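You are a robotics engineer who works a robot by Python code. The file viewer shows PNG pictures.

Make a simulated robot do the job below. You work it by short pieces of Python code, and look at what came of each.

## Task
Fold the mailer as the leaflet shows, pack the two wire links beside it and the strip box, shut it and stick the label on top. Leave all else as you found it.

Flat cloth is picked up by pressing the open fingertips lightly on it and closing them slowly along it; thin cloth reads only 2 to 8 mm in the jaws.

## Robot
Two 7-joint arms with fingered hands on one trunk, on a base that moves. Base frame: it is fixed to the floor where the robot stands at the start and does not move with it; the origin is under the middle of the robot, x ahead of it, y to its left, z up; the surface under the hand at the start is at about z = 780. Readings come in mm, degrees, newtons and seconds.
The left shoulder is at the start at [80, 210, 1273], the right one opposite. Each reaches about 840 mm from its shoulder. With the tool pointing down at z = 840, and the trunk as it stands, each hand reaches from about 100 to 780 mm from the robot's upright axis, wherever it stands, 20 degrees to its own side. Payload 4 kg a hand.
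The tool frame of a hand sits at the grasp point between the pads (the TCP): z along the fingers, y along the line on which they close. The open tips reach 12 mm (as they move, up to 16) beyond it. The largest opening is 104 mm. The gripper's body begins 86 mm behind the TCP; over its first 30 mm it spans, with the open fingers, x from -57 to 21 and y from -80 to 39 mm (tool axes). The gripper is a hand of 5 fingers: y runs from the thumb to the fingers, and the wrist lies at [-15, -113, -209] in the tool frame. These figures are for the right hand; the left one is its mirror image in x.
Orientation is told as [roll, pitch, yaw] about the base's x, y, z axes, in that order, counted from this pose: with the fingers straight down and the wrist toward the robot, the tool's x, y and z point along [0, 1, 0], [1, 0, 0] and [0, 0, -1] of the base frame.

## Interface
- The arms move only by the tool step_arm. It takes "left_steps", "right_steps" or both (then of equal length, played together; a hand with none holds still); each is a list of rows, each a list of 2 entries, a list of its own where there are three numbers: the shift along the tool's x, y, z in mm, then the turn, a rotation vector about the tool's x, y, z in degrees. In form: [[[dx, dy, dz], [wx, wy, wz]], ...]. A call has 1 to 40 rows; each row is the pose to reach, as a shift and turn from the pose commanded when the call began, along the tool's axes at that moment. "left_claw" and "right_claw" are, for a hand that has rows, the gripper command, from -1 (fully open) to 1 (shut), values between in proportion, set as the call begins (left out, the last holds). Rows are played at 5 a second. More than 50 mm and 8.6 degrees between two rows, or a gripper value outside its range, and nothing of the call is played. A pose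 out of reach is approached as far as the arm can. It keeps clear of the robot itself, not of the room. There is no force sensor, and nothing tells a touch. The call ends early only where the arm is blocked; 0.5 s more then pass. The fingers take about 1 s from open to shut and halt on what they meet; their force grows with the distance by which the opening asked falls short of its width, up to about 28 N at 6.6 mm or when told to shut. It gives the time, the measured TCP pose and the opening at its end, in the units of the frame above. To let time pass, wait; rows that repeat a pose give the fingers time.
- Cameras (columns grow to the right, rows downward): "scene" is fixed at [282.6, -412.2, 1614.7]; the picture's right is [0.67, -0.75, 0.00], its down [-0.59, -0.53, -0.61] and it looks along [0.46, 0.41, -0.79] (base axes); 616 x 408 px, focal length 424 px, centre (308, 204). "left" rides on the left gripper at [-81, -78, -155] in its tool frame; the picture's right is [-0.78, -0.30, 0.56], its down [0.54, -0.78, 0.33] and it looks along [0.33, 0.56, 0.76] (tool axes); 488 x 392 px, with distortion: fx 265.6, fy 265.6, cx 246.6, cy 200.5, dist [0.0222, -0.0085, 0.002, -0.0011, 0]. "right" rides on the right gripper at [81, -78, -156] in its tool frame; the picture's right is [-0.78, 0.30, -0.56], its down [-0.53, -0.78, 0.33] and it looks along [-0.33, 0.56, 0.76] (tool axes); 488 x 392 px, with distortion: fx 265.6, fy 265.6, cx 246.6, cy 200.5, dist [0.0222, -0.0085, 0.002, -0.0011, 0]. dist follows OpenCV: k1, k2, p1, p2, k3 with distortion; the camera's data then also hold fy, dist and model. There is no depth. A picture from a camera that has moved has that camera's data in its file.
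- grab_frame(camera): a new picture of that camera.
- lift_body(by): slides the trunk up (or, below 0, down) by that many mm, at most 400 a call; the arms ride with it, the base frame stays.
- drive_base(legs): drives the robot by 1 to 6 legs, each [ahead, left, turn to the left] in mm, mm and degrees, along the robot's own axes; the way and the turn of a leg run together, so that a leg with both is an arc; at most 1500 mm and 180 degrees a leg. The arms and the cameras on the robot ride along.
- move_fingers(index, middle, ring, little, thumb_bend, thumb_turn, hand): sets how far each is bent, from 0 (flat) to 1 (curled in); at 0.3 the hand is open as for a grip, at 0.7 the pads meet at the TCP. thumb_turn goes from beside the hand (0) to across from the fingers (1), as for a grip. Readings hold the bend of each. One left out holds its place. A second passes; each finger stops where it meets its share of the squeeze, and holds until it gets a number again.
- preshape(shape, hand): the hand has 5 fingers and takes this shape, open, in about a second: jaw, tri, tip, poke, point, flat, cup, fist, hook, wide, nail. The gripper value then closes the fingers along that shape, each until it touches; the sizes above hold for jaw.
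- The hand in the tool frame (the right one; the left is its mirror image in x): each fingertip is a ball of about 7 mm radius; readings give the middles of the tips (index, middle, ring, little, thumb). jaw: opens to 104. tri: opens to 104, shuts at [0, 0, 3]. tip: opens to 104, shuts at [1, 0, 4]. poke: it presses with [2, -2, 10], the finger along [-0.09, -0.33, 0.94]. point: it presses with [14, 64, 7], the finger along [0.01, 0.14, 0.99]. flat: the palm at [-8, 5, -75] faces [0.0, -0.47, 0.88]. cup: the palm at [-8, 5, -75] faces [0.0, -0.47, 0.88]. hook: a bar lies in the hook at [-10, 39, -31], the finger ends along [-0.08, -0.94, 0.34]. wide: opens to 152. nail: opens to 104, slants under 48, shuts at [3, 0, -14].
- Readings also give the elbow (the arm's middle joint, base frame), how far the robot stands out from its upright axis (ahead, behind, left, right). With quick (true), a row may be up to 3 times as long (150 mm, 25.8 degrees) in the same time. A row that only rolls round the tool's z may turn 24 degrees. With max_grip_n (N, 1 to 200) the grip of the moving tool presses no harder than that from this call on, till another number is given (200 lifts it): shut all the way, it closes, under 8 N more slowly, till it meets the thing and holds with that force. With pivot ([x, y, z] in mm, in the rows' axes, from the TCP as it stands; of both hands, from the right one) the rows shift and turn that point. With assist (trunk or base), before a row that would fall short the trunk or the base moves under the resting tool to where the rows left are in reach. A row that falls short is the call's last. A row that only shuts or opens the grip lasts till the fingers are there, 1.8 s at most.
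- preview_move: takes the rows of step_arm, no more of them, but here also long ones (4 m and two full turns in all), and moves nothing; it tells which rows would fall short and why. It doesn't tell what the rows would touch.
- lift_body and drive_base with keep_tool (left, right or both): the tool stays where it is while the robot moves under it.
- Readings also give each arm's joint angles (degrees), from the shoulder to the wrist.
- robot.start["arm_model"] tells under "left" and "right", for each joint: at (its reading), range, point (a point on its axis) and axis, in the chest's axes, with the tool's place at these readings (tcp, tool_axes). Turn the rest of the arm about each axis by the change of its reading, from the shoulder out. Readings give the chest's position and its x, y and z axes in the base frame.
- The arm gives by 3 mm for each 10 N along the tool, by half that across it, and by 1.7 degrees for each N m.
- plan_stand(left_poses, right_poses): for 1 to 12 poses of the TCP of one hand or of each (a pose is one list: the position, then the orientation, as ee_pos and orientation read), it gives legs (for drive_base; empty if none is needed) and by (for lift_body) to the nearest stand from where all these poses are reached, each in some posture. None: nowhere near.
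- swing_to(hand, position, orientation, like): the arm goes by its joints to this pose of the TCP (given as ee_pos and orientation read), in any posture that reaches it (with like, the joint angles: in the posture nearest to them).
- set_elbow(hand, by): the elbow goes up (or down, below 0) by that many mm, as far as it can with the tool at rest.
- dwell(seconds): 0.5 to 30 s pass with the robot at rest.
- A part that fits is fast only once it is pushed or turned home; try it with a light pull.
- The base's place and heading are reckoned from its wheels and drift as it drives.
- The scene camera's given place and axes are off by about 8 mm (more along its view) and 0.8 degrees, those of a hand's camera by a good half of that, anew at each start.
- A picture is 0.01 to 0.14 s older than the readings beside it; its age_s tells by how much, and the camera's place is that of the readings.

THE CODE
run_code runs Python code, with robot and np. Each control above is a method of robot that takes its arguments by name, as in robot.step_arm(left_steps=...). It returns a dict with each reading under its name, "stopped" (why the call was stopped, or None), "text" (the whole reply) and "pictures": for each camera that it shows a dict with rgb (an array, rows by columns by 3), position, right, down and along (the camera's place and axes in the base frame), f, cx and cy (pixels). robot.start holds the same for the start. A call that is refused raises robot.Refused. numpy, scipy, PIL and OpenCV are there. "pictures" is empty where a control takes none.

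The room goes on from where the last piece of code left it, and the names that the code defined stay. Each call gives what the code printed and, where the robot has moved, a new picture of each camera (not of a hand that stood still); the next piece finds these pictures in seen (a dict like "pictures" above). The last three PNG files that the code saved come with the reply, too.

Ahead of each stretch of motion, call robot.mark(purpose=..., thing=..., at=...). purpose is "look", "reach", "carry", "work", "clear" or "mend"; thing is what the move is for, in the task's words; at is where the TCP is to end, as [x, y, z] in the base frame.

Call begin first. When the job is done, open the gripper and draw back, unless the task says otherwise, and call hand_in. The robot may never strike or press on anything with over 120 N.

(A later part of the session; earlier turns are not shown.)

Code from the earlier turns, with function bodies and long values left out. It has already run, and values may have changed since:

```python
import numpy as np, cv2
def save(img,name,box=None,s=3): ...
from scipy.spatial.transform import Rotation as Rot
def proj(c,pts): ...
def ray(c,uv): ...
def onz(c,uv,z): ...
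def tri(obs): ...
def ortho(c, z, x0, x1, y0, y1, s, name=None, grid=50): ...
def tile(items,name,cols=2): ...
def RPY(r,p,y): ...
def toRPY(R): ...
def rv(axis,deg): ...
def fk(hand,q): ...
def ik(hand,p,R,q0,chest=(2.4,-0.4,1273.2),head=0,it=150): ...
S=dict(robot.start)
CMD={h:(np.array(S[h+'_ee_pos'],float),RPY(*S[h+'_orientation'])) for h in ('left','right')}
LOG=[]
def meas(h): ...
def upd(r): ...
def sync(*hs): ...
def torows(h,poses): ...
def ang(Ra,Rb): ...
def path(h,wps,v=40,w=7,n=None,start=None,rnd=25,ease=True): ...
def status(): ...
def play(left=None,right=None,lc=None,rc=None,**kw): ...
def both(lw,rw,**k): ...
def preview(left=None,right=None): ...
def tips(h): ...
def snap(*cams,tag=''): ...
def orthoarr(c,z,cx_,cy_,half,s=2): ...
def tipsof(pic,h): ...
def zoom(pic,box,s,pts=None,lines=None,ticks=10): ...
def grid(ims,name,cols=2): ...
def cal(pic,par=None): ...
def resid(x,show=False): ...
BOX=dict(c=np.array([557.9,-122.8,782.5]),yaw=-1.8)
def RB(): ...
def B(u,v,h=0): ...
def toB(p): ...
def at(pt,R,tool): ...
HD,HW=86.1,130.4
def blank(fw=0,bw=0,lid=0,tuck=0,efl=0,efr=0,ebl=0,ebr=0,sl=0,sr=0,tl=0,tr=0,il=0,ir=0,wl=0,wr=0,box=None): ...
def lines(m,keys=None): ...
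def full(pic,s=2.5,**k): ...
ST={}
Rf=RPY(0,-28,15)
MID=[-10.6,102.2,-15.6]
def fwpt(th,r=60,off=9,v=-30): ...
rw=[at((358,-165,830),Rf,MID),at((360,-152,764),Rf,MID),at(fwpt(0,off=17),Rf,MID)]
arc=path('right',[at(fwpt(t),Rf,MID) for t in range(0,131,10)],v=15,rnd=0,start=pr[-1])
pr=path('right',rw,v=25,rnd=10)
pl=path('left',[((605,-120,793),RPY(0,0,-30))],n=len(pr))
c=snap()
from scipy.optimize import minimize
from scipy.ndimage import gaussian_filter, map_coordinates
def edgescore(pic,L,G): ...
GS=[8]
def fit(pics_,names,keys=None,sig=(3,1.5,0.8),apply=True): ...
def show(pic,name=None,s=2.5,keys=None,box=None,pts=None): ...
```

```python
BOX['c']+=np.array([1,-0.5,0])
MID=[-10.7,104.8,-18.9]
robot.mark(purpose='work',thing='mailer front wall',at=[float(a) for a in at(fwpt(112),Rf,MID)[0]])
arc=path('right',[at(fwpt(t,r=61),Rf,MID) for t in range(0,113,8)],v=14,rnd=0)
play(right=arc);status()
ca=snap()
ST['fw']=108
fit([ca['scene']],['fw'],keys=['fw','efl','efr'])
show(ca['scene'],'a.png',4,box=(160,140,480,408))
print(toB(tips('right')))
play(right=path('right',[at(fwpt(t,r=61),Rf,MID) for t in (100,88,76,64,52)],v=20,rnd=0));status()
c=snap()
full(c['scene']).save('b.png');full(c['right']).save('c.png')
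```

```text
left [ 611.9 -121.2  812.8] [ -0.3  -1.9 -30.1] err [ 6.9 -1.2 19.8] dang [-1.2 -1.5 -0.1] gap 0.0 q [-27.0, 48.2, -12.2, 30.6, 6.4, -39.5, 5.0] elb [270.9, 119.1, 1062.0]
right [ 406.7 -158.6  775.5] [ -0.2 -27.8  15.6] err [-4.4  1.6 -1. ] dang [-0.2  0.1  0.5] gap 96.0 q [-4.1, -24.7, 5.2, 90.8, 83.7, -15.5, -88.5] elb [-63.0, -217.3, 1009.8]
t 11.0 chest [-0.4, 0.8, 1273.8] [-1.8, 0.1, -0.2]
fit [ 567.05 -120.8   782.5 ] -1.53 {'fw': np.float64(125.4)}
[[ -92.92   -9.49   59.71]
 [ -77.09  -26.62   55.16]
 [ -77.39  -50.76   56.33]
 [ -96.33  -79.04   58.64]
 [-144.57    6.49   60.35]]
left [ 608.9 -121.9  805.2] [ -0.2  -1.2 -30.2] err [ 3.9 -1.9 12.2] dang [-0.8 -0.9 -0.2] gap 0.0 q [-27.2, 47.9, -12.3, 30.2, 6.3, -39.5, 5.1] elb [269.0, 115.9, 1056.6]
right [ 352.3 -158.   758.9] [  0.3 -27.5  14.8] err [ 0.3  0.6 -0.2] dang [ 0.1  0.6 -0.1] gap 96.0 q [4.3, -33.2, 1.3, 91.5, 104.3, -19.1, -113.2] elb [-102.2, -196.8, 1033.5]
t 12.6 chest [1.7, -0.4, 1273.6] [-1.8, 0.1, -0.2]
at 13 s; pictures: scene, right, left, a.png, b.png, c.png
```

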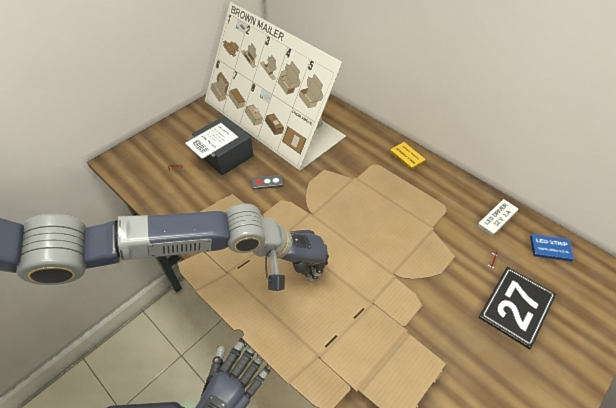

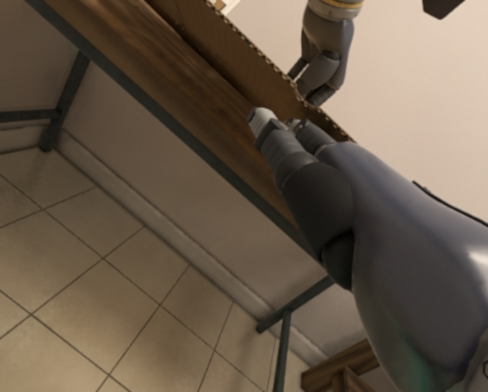

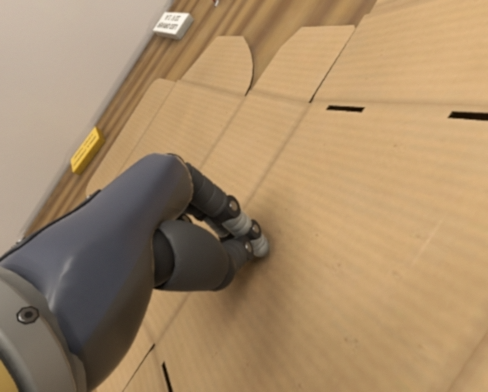

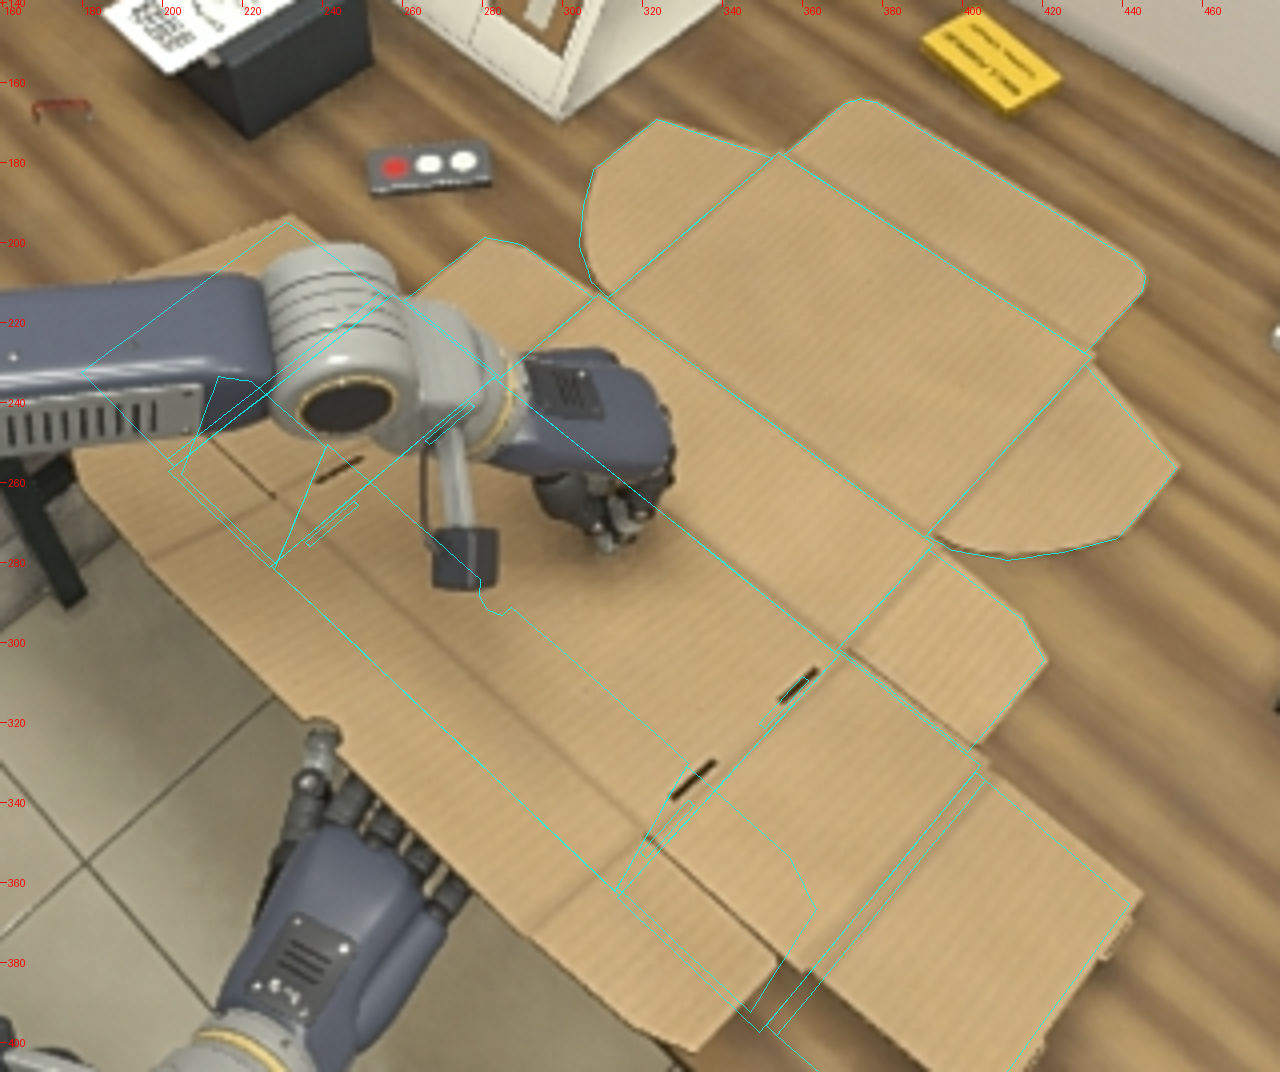

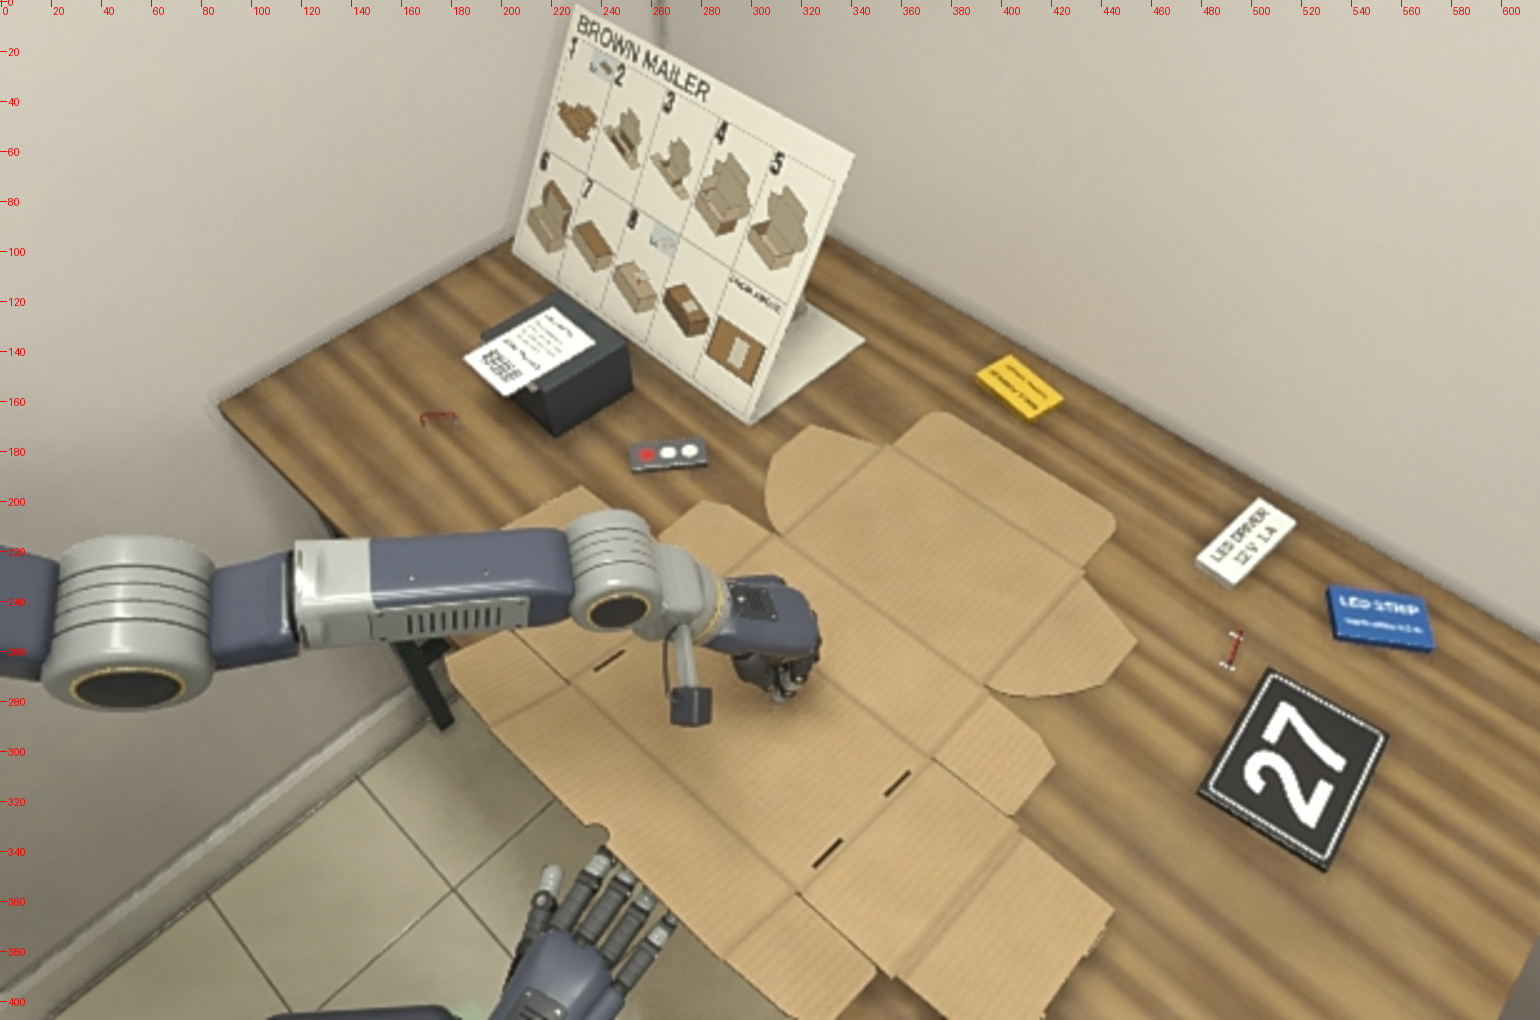

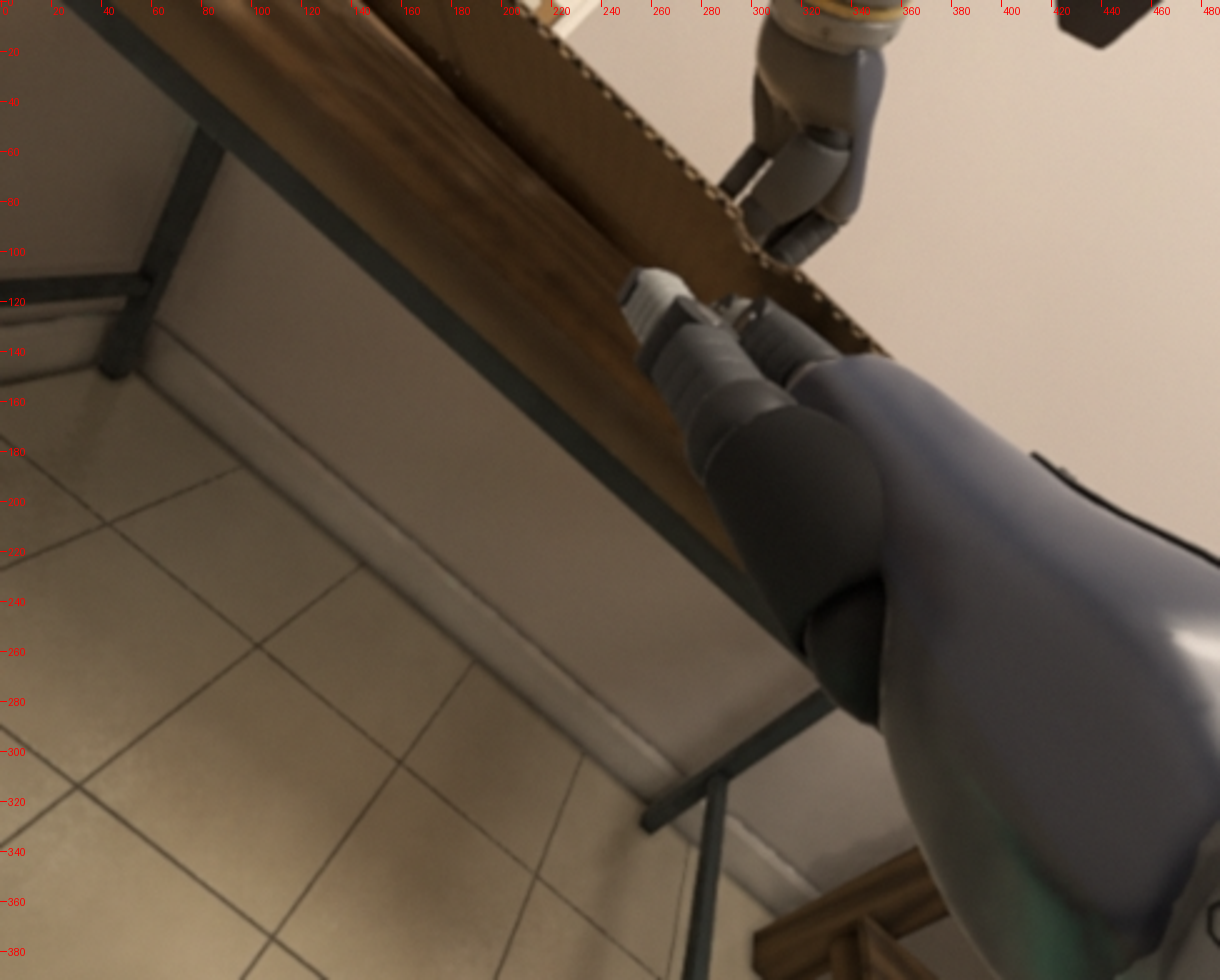

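```python
def tilted(phi,fw,dx=0,dy=0,dyaw=0):
    b=dict(BOX);b['yaw']=BOX['yaw']+dyaw
    Rz=rv([0,0,1],b['yaw'])
    b['c']=BOX['c']+np.array([dx,dy,0])+Rz@np.array([HD-HD*np.cos(np.radians(phi)),0,HD*np.sin(np.radians(phi))]);b['tilt']=(0,phi)
    return blank(fw=fw,bw=phi,box=b)
def grads(p,s): return [(gaussian_filter(p['rgb'][...,k].astype(float),s,order=(0,1))*s,gaussian_filter(p['rgb'][...,k].astype(float),s,order=(1,0))*s) for k in range(3)]
def genfit(pics_,fn,x0,step,sig=(2,1)):
    pcs=[cal(p) for p in pics_];x=np.array(x0,float)
    for s in sig:
        Gs=[grads(p,s) for p in pcs]
        f=lambda x:-sum(edgescore(p,fn(x),G) for p,G in zip(pcs,Gs))
        x=minimize(f,x,method='Nelder-Mead',options=dict(initial_simplex=np.vstack([x,x+np.diag(step)*s]),xatol=0.1,fatol=0.05,maxfev=150*len(x))).x
    return x
ims=[]
for cc,x0 in ((ca,[14,5,1,0,0]),(c,[9,8,2,0,0])):
    x=genfit([cc['scene']],lambda x:lines(tilted(*x)),x0,[1,2,1,1,.2]);print(x)
    ims.append(zoom(cal(cc['scene']),(160,200,460,408),2.7,lines=lines(tilted(*x)),ticks=20))
    ims.append(zoom(cal(cc['right']),(100,0,400,208),2.7,lines=lines(tilted(*x),['fw','efl','efr']),pts=tipsof(cc['right'],'right'),ticks=20))
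    print(cc['left']['S']['left_fingertips'],cc['left']['S']['right_fingertips'],toB(tipsof(cc['right'],'right')),toB(tipsof(cc['right'],'left')))
grid(ims,'a.png',2)
```

```text
[21.45  6.88 -0.52 -0.58  0.47]
[[-7.6, -1.5, 3.0], [9.3, 2.1, 3.1], [26.8, 2.6, -0.1], [43.5, 6.0, -12.3], [-0.5, 6.3, -2.2]] [[11.5, 95.7, -25.0], [-9.5, 102.5, -16.2], [-32.5, 96.5, -20.6], [-54.0, 74.2, -34.9], [41.9, 56.5, -46.5]] [[ -92.92   -9.49   59.71]
 [ -77.09  -26.62   55.16]
 [ -77.39  -50.76   56.33]
 [ -96.33  -79.04   58.64]
 [-144.57    6.49   60.35]] [[39.97 -5.23 27.29]
 [51.22  7.89 27.22]
 [59.95 23.08 30.35]
 [70.6  36.37 42.56]
 [50.08 -2.62 32.71]]
[12.23 14.86 -0.75 -1.43  0.63]
[[-7.7, -1.4, 3.0], [8.7, 3.2, 3.1], [26.8, 2.6, -0.1], [43.5, 6.0, -12.3], [-0.5, 6.3, -2.2]] [[11.5, 95.7, -25.0], [-12.8, 109.9, -22.8], [-32.8, 95.2, -20.2], [-55.0, 74.0, -34.7], [41.9, 56.5, -46.5]] [[-146.52  -11.39   42.82]
 [-126.57  -30.86   47.31]
 [-132.27  -53.35   38.12]
 [-150.43  -81.88   41.09]
 [-198.      5.09   43.93]] [[36.99 -6.11 19.7 ]
 [48.9   6.07 19.64]
 [57.   22.28 22.76]
 [67.8  35.46 34.97]
 [47.11 -3.42 25.03]]
at 13 s; pictures: a.png
```

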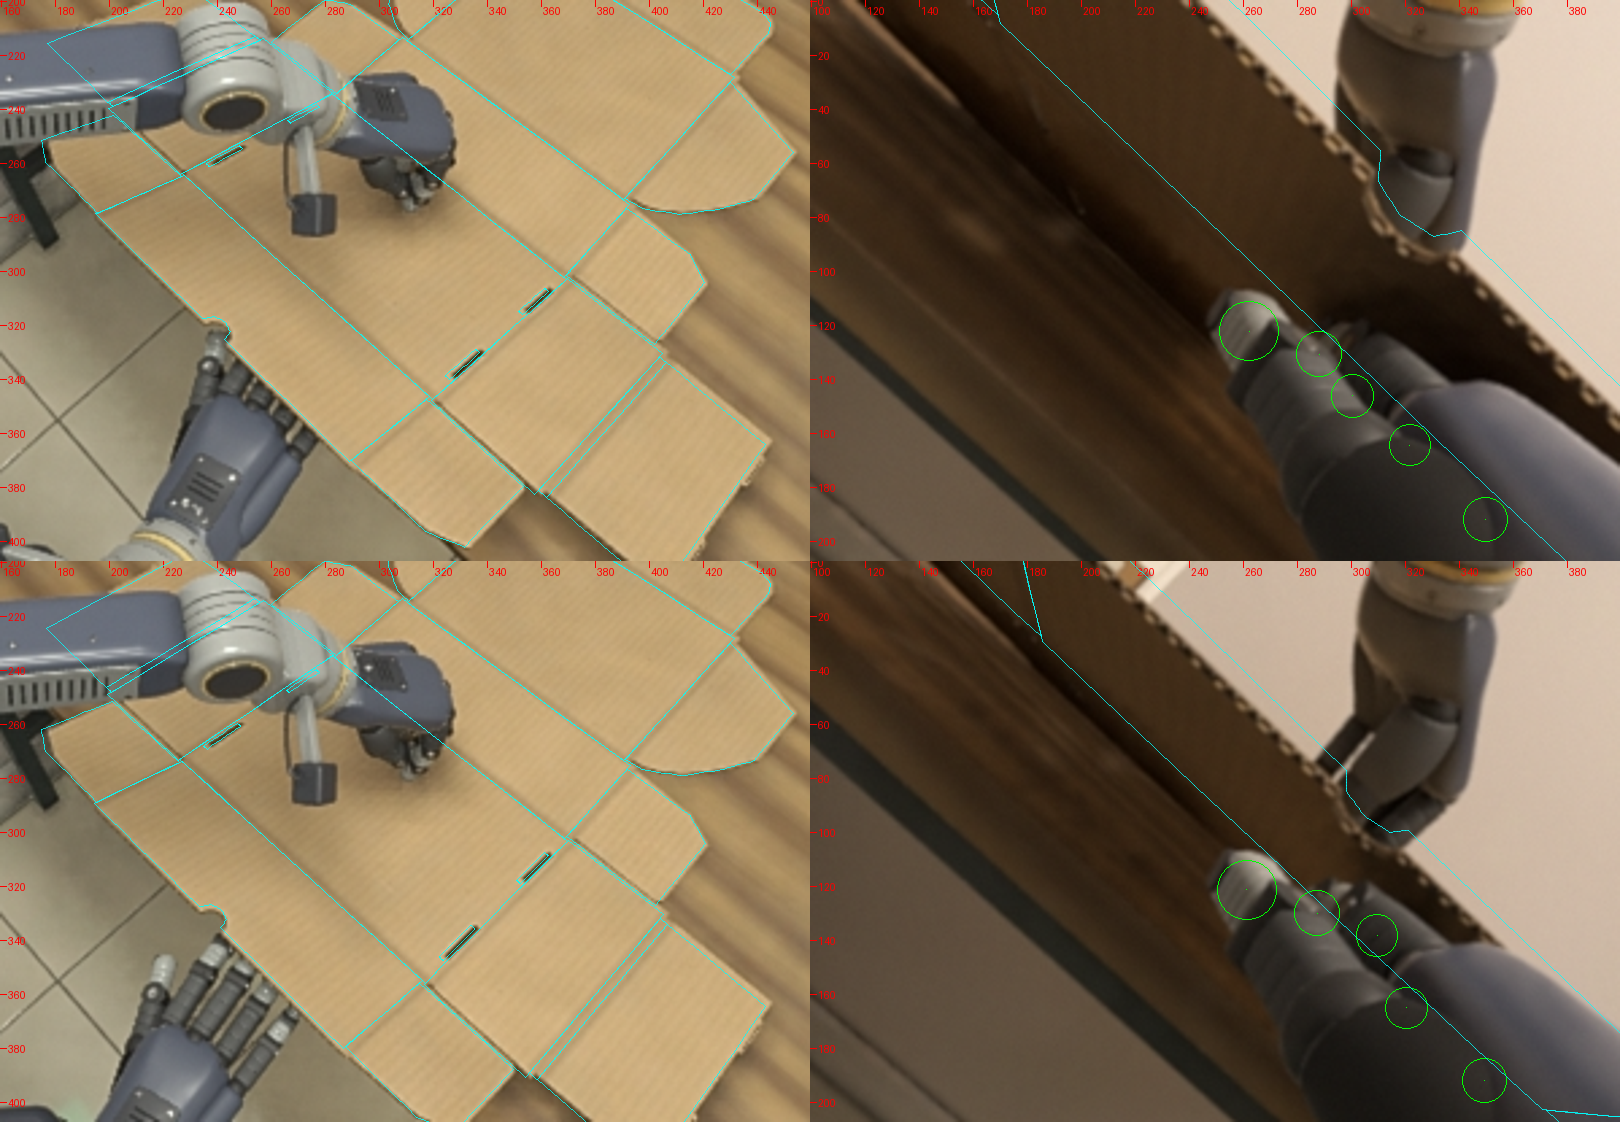

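```python
robot.mark(purpose='mend',thing='mailer base',at=[float(a) for a in B(-5,0,4)])
pr=path('right',[at(fwpt(t,r=r,v=-32),Rf,MID) for t,r in ((35,64),(18,68),(0,71))],v=20,rnd=0)
play(right=pr);status()
c=snap()
print(toB(tips('left')),toB(tips('right')))
show(c['scene'],'a.png',4,box=(160,140,480,408));full(c['left']).save('b.png');full(c['right']).save('c.png')
```

```text
left [ 606.5 -120.   794.6] [  0.3  -0.3 -30.2] err [1.5 0.  1.6] dang [ 0.1 -0.4 -0.2] gap 0.0 q [-27.4, 47.6, -12.5, 29.3, 5.8, -39.1, 5.5] elb [265.8, 118.8, 1057.8]
right [ 324.9 -160.1  710.1] [ -0. -28.  15.] err [-0.7 -0.2  2.5] dang [-0. -0. -0.] gap 96.0 q [17.1, -32.1, -0.2, 79.6, 113.8, -31.6, -132.2] elb [-90.2, -158.2, 1030.6]
t 13.9 chest [2.3, -0.6, 1273.1] [-1.8, 0.1, -0.2]
[[35.9  -2.94  9.26]
 [47.   11.51  9.17]
 [54.55 24.11 12.35]
 [65.46 37.11 24.66]
 [47.57  0.33 14.95]] [[-174.53  -14.02   -5.4 ]
 [-156.47  -30.67   -0.3 ]
 [-160.19  -55.97   -9.87]
 [-178.35  -84.52   -7.02]
 [-226.04    2.41   -4.82]]
at 14 s; pictures: scene, right, left, a.png, b.png, c.png
```

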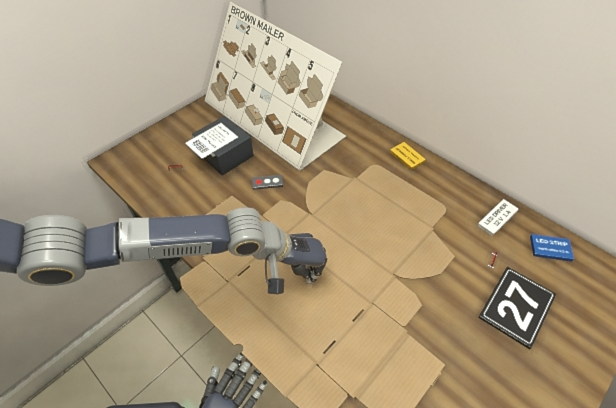

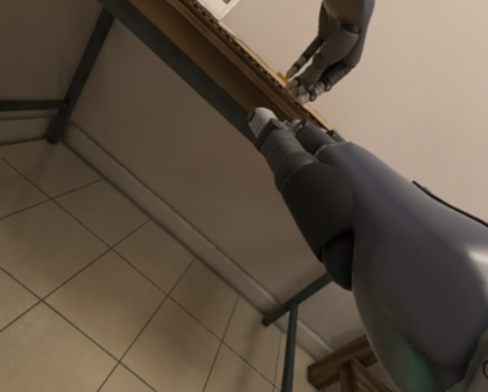

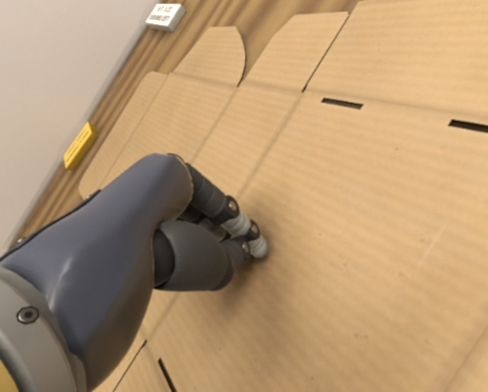

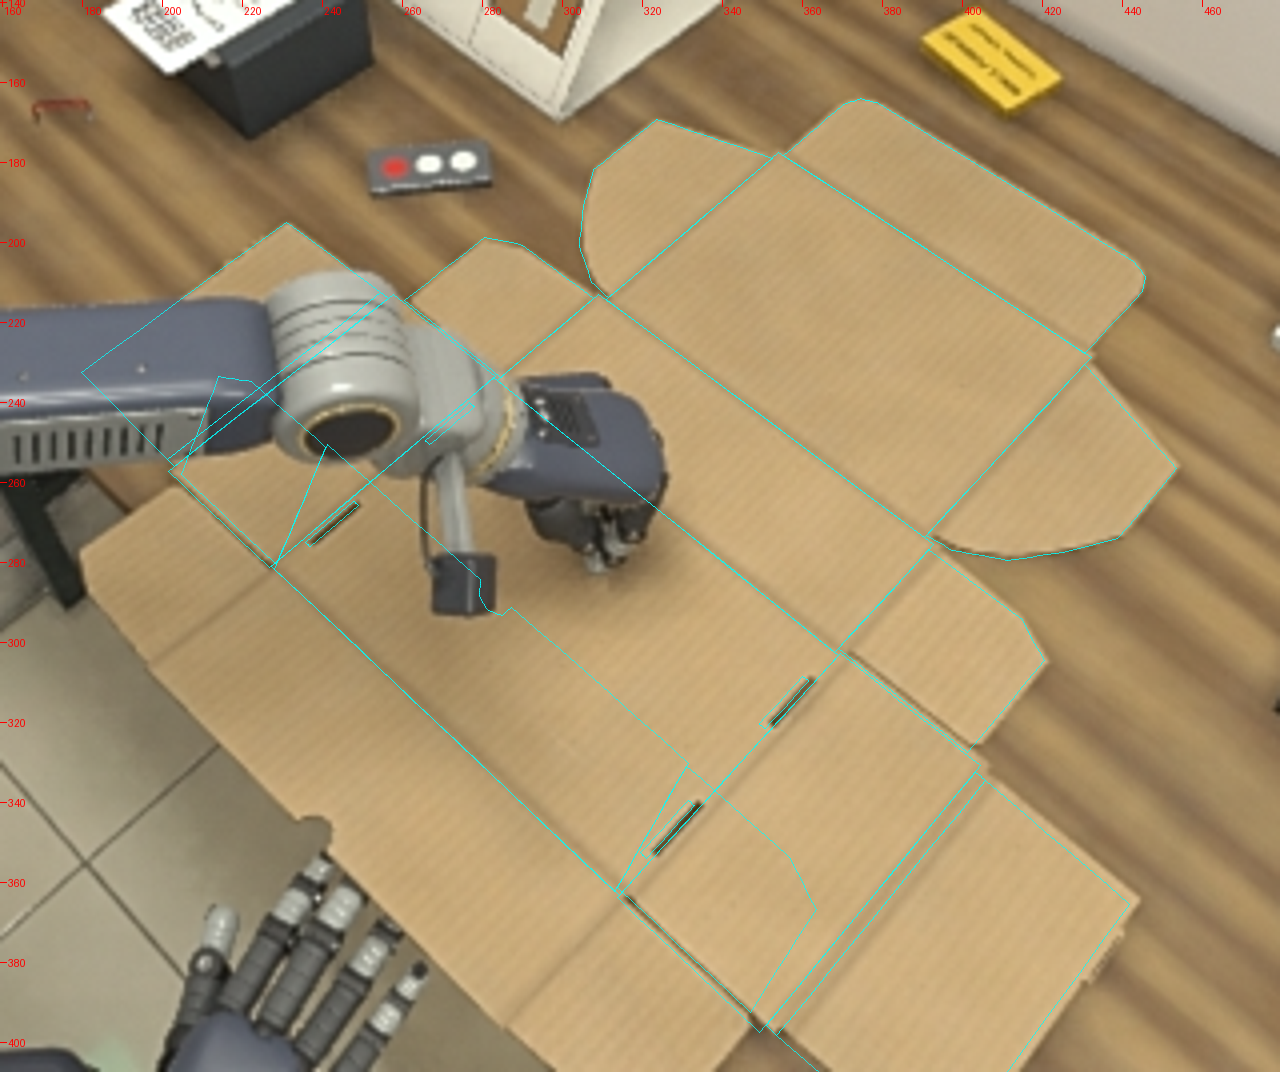

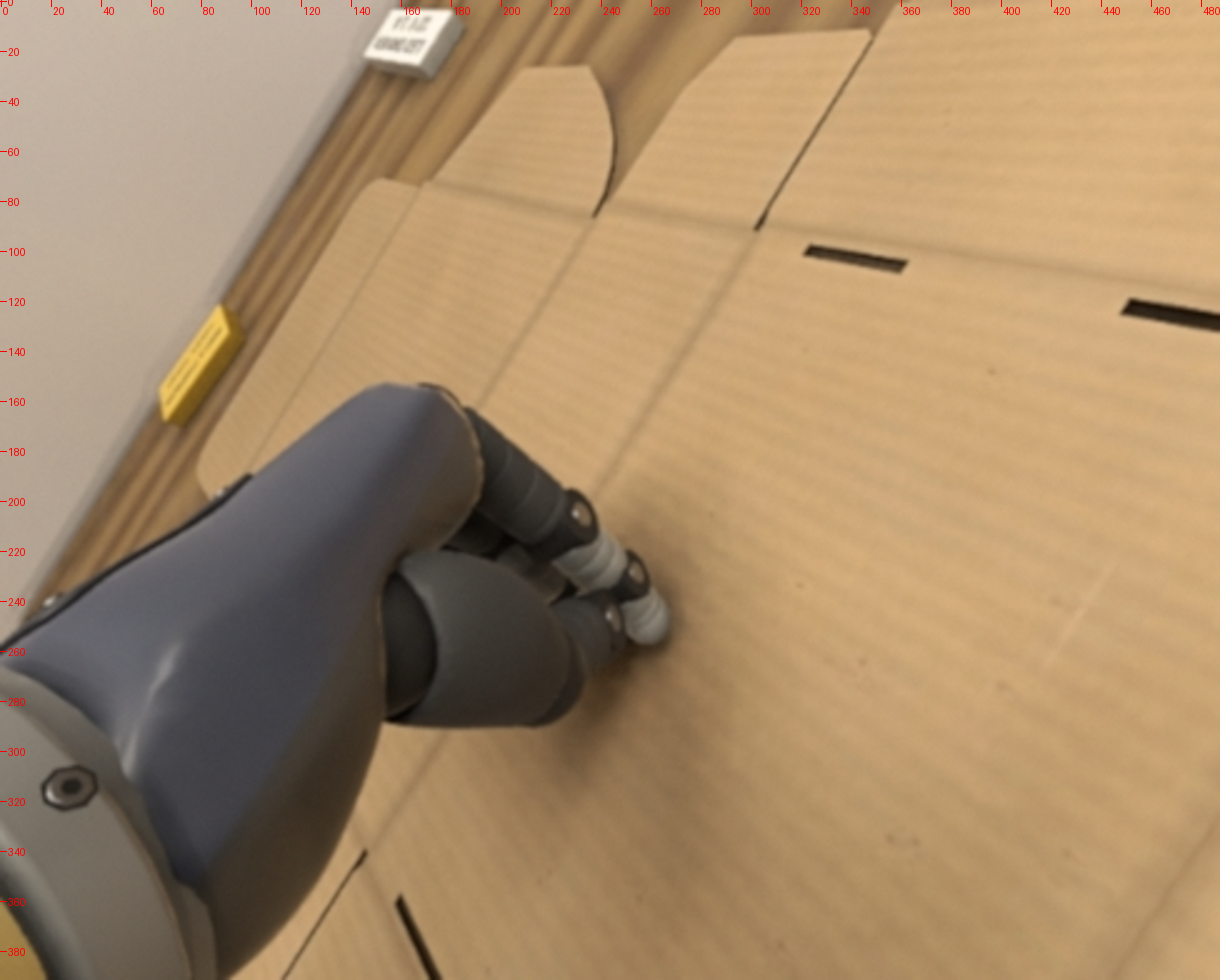

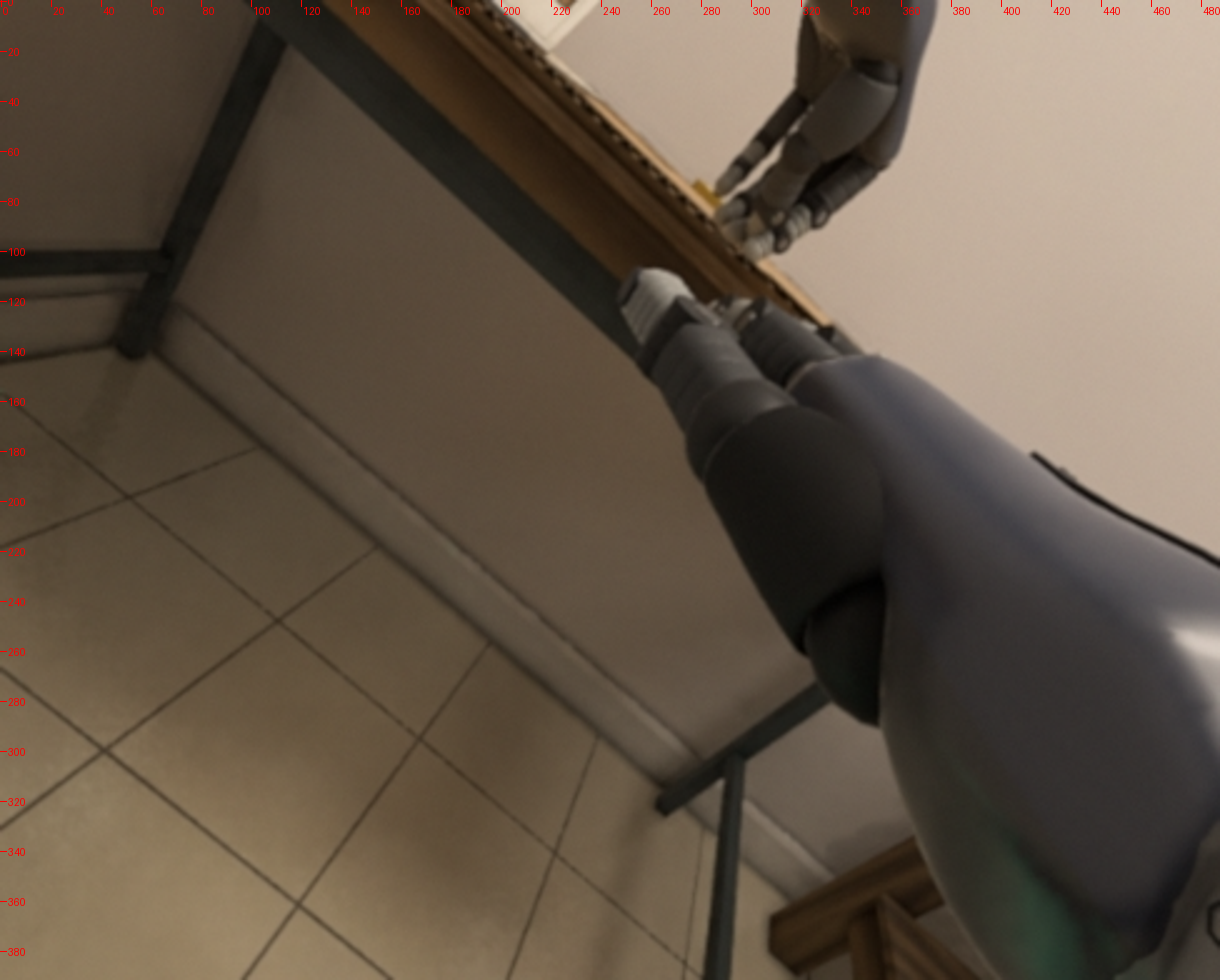

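```python
ST.clear();ST['fw']=5
fit([c['scene'],c['left']],['x','y','yaw'],keys=['base','bw','lid','tuck','wr','wl','ebr','ebl','ir','sr'],sig=(1.5,0.8))
RL=RPY(0,0,-60)
pl=path('left',[(B(42,0,26),RPY(0,0,-33)),(B(-8,-12,26),RL),(B(-8,-12,4),RL)],v=16,w=6,rnd=8)
preview(left=pl)
play(left=pl,lc=0.72);status()
print(toB(tips('left')),toB(tips('right')))
robot.mark(purpose='work',thing='mailer front wall',at=[float(a) for a in at(fwpt(60,r=70),Rf,MID)[0]])
play(right=path('right',[at(fwpt(t,r=70,v=-32),Rf,MID) for t in range(10,61,10)],v=14,rnd=0));status()
c=snap()
print(toB(tips('left')),toB(tips('right')))
ST['fw']=60
show(c['scene'],'a.png',4,box=(160,140,480,408));show(c['left'],'b.png');show(c['right'],'c.png')
```

```text
fit [ 566.22 -123.2   782.5 ] -0.79 {'fw': 5}
every row is in reach
left fingertips at the last pose, as now bent (base frame): [[552.0, -137.0, 784.0], [568.0, -131.0, 784.0], [582.0, -123.0, 787.0], [597.0, -118.0, 799.0], [563.0, -140.0, 790.0]]
left [ 557.5 -134.2  790.9] [ -0.1  -0.3 -59.9] err [-0.6  0.9  4.4] dang [-0.3 -0.1  0.1] gap 9.0 q [-24.9, 45.1, -12.1, 32.7, 32.4, -46.0, -40.3] elb [263.3, 128.5, 1046.4]
right [ 324.  -159.9  710.1] [  0.1 -28.   15. ] err [-1.6  0.   2.5] dang [0.1 0.  0. ] gap 96.0 q [17.1, -32.1, -0.3, 79.6, 113.7, -31.4, -132.0] elb [-90.2, -158.2, 1030.6]
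t 16.3 chest [1.2, -0.3, 1272.3] [-1.8, 0.1, -0.2]
[[-13.2  -15.64   8.62]
 [  4.06 -11.39   7.22]
 [ 22.51 -10.47   8.73]
 [ 35.88  -2.4   19.91]
 [ -3.02 -16.28  13.23]] [[-174.8    -9.23   -5.38]
 [-159.34  -27.92   -9.73]
 [-160.97  -51.35   -9.92]
 [-179.46  -79.68   -7.11]
 [-226.11    7.81   -4.75]]
left [ 560.2 -135.7  792.9] [ -0.1  -0.7 -59.8] err [ 2.1 -0.6  6.4] dang [-0.7 -0.3  0.2] gap 9.0 q [-24.9, 45.3, -12.0, 32.5, 32.6, -45.8, -40.3] elb [264.1, 130.0, 1048.6]
right [ 352.8 -165.9  771.8] [  0.  -27.8  15. ] err [-0.5 -1.2 -0.9] dang [-0.1  0.2 -0. ] gap 96.0 q [2.4, -34.1, 3.4, 94.2, 100.9, -19.5, -108.6] elb [-105.8, -198.6, 1038.7]
t 18.2 chest [1.7, -0.8, 1272.8] [-1.8, 0.1, -0.2]
[[-10.48 -17.11  10.63]
 [  8.03 -12.77  10.17]
 [ 25.23 -11.88  10.84]
 [ 38.54  -3.72  22.01]
 [ -0.31 -17.71  15.29]] [[-145.7   -14.72   56.05]
 [-127.8   -33.25   51.17]
 [-131.91  -56.86   51.57]
 [-150.75  -83.6    53.44]
 [-196.99    2.36   56.78]]
at 18 s; pictures: scene, right, left, a.png, b.png, c.png
```

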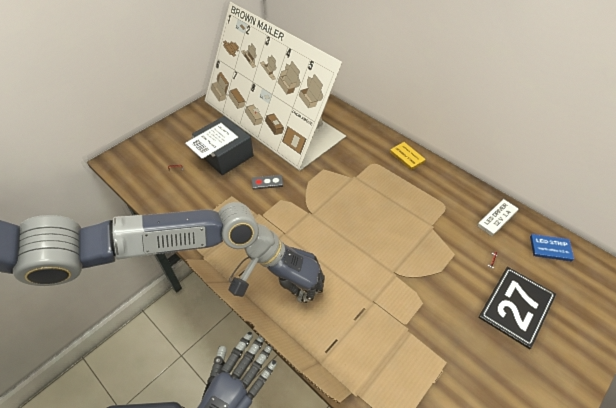

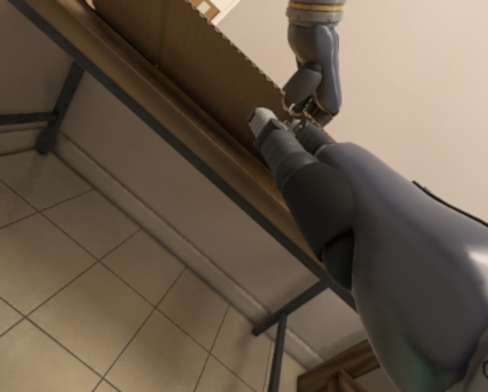

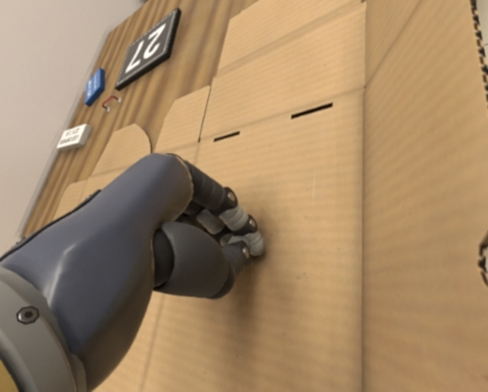

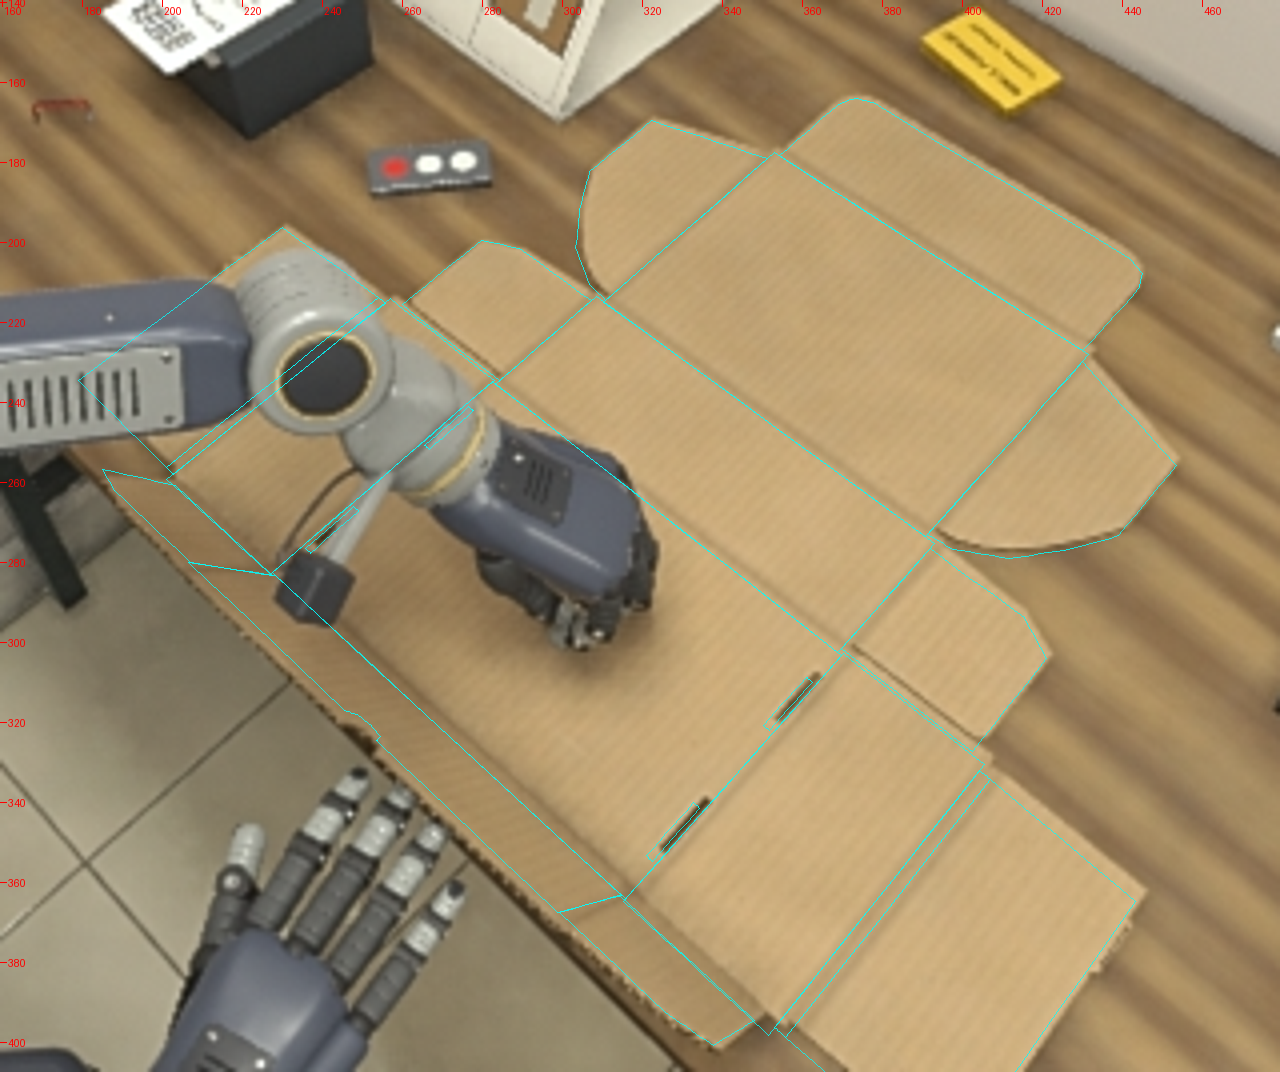

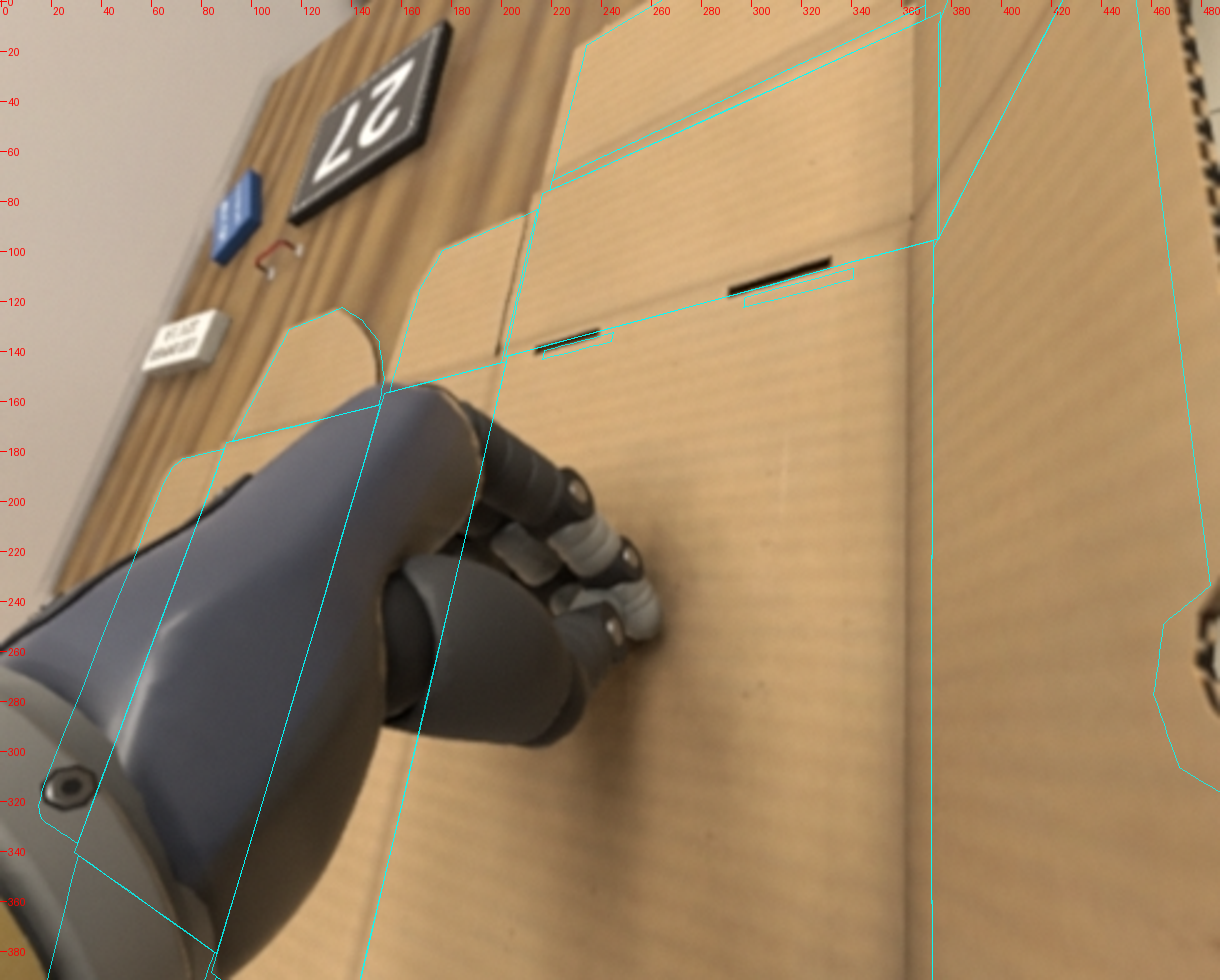

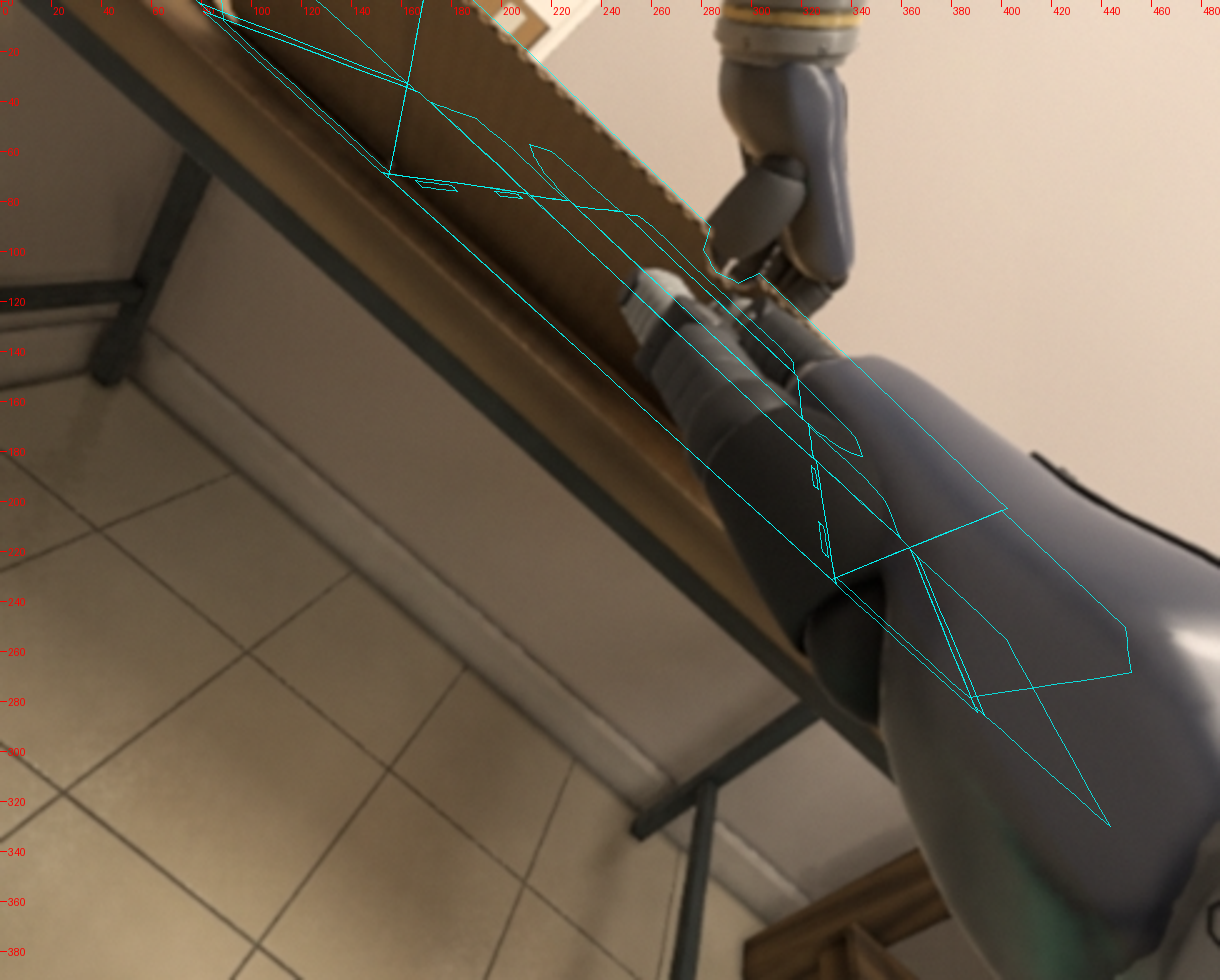

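```python
BOX['c']+=np.array([3,-1,0])
robot.mark(purpose='work',thing='mailer front wall',at=[float(a) for a in at(fwpt(126,r=68),Rf,MID)[0]])
pr=path('right',[at(fwpt(t,r=68,v=-32),Rf,MID) for t in range(70,127,8)],v=14,rnd=0)
pl=path('left',[(CMD['left'][0]+[2,0,-3],RL)],n=len(pr))
play(left=pl,right=pr);status()
ca=snap()
print(toB(tips('left')),toB(tips('right')))
ST['fw']=120
fit([ca['scene'],ca['left']],['x','y','yaw','fw'],keys=['fw','efl','efr','bw','lid','tuck','wr','wl','ebr','ebl','ir'])
show(ca['scene'],'a.png',4,box=(160,140,480,408));show(ca['left'],'b.png');show(ca['right'],'c.png')
```

```text
left [ 561.3 -135.5  791.9] [ -0.   -0.6 -59.8] err [ 1.2 -0.4  8.4] dang [-0.5 -0.3  0.2] gap 9.1 q [-25.1, 45.8, -11.9, 31.1, 32.9, -45.0, -41.0] elb [263.1, 127.3, 1050.0]
right [ 430.4 -164.1  780.8] [  0.2 -28.7  14.8] err [-1.4  2.7  3.9] dang [ 0.4 -0.6 -0.1] gap 96.0 q [-9.3, -21.1, 9.5, 89.3, 80.0, -14.8, -82.4] elb [-47.9, -226.9, 1002.0]
t 20.2 chest [-0.9, -0.3, 1273.1] [-1.8, 0.1, -0.2]
[[-12.39 -15.94   9.62]
 [  5.74 -12.53   8.48]
 [ 23.31 -10.71   9.86]
 [ 36.62  -2.57  21.06]
 [ -2.99 -17.23  14.38]] [[ -72.05  -11.5    66.22]
 [ -53.97  -30.33   73.01]
 [ -58.28  -53.63   61.64]
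 [ -75.46  -81.94   64.74]
 [-123.32    5.68   66.35]]
fit [ 569.35 -129.39  782.5 ] 0.1 {'fw': np.float64(120.9)}
at 20 s; pictures: scene, right, a.png, b.png, c.png
```

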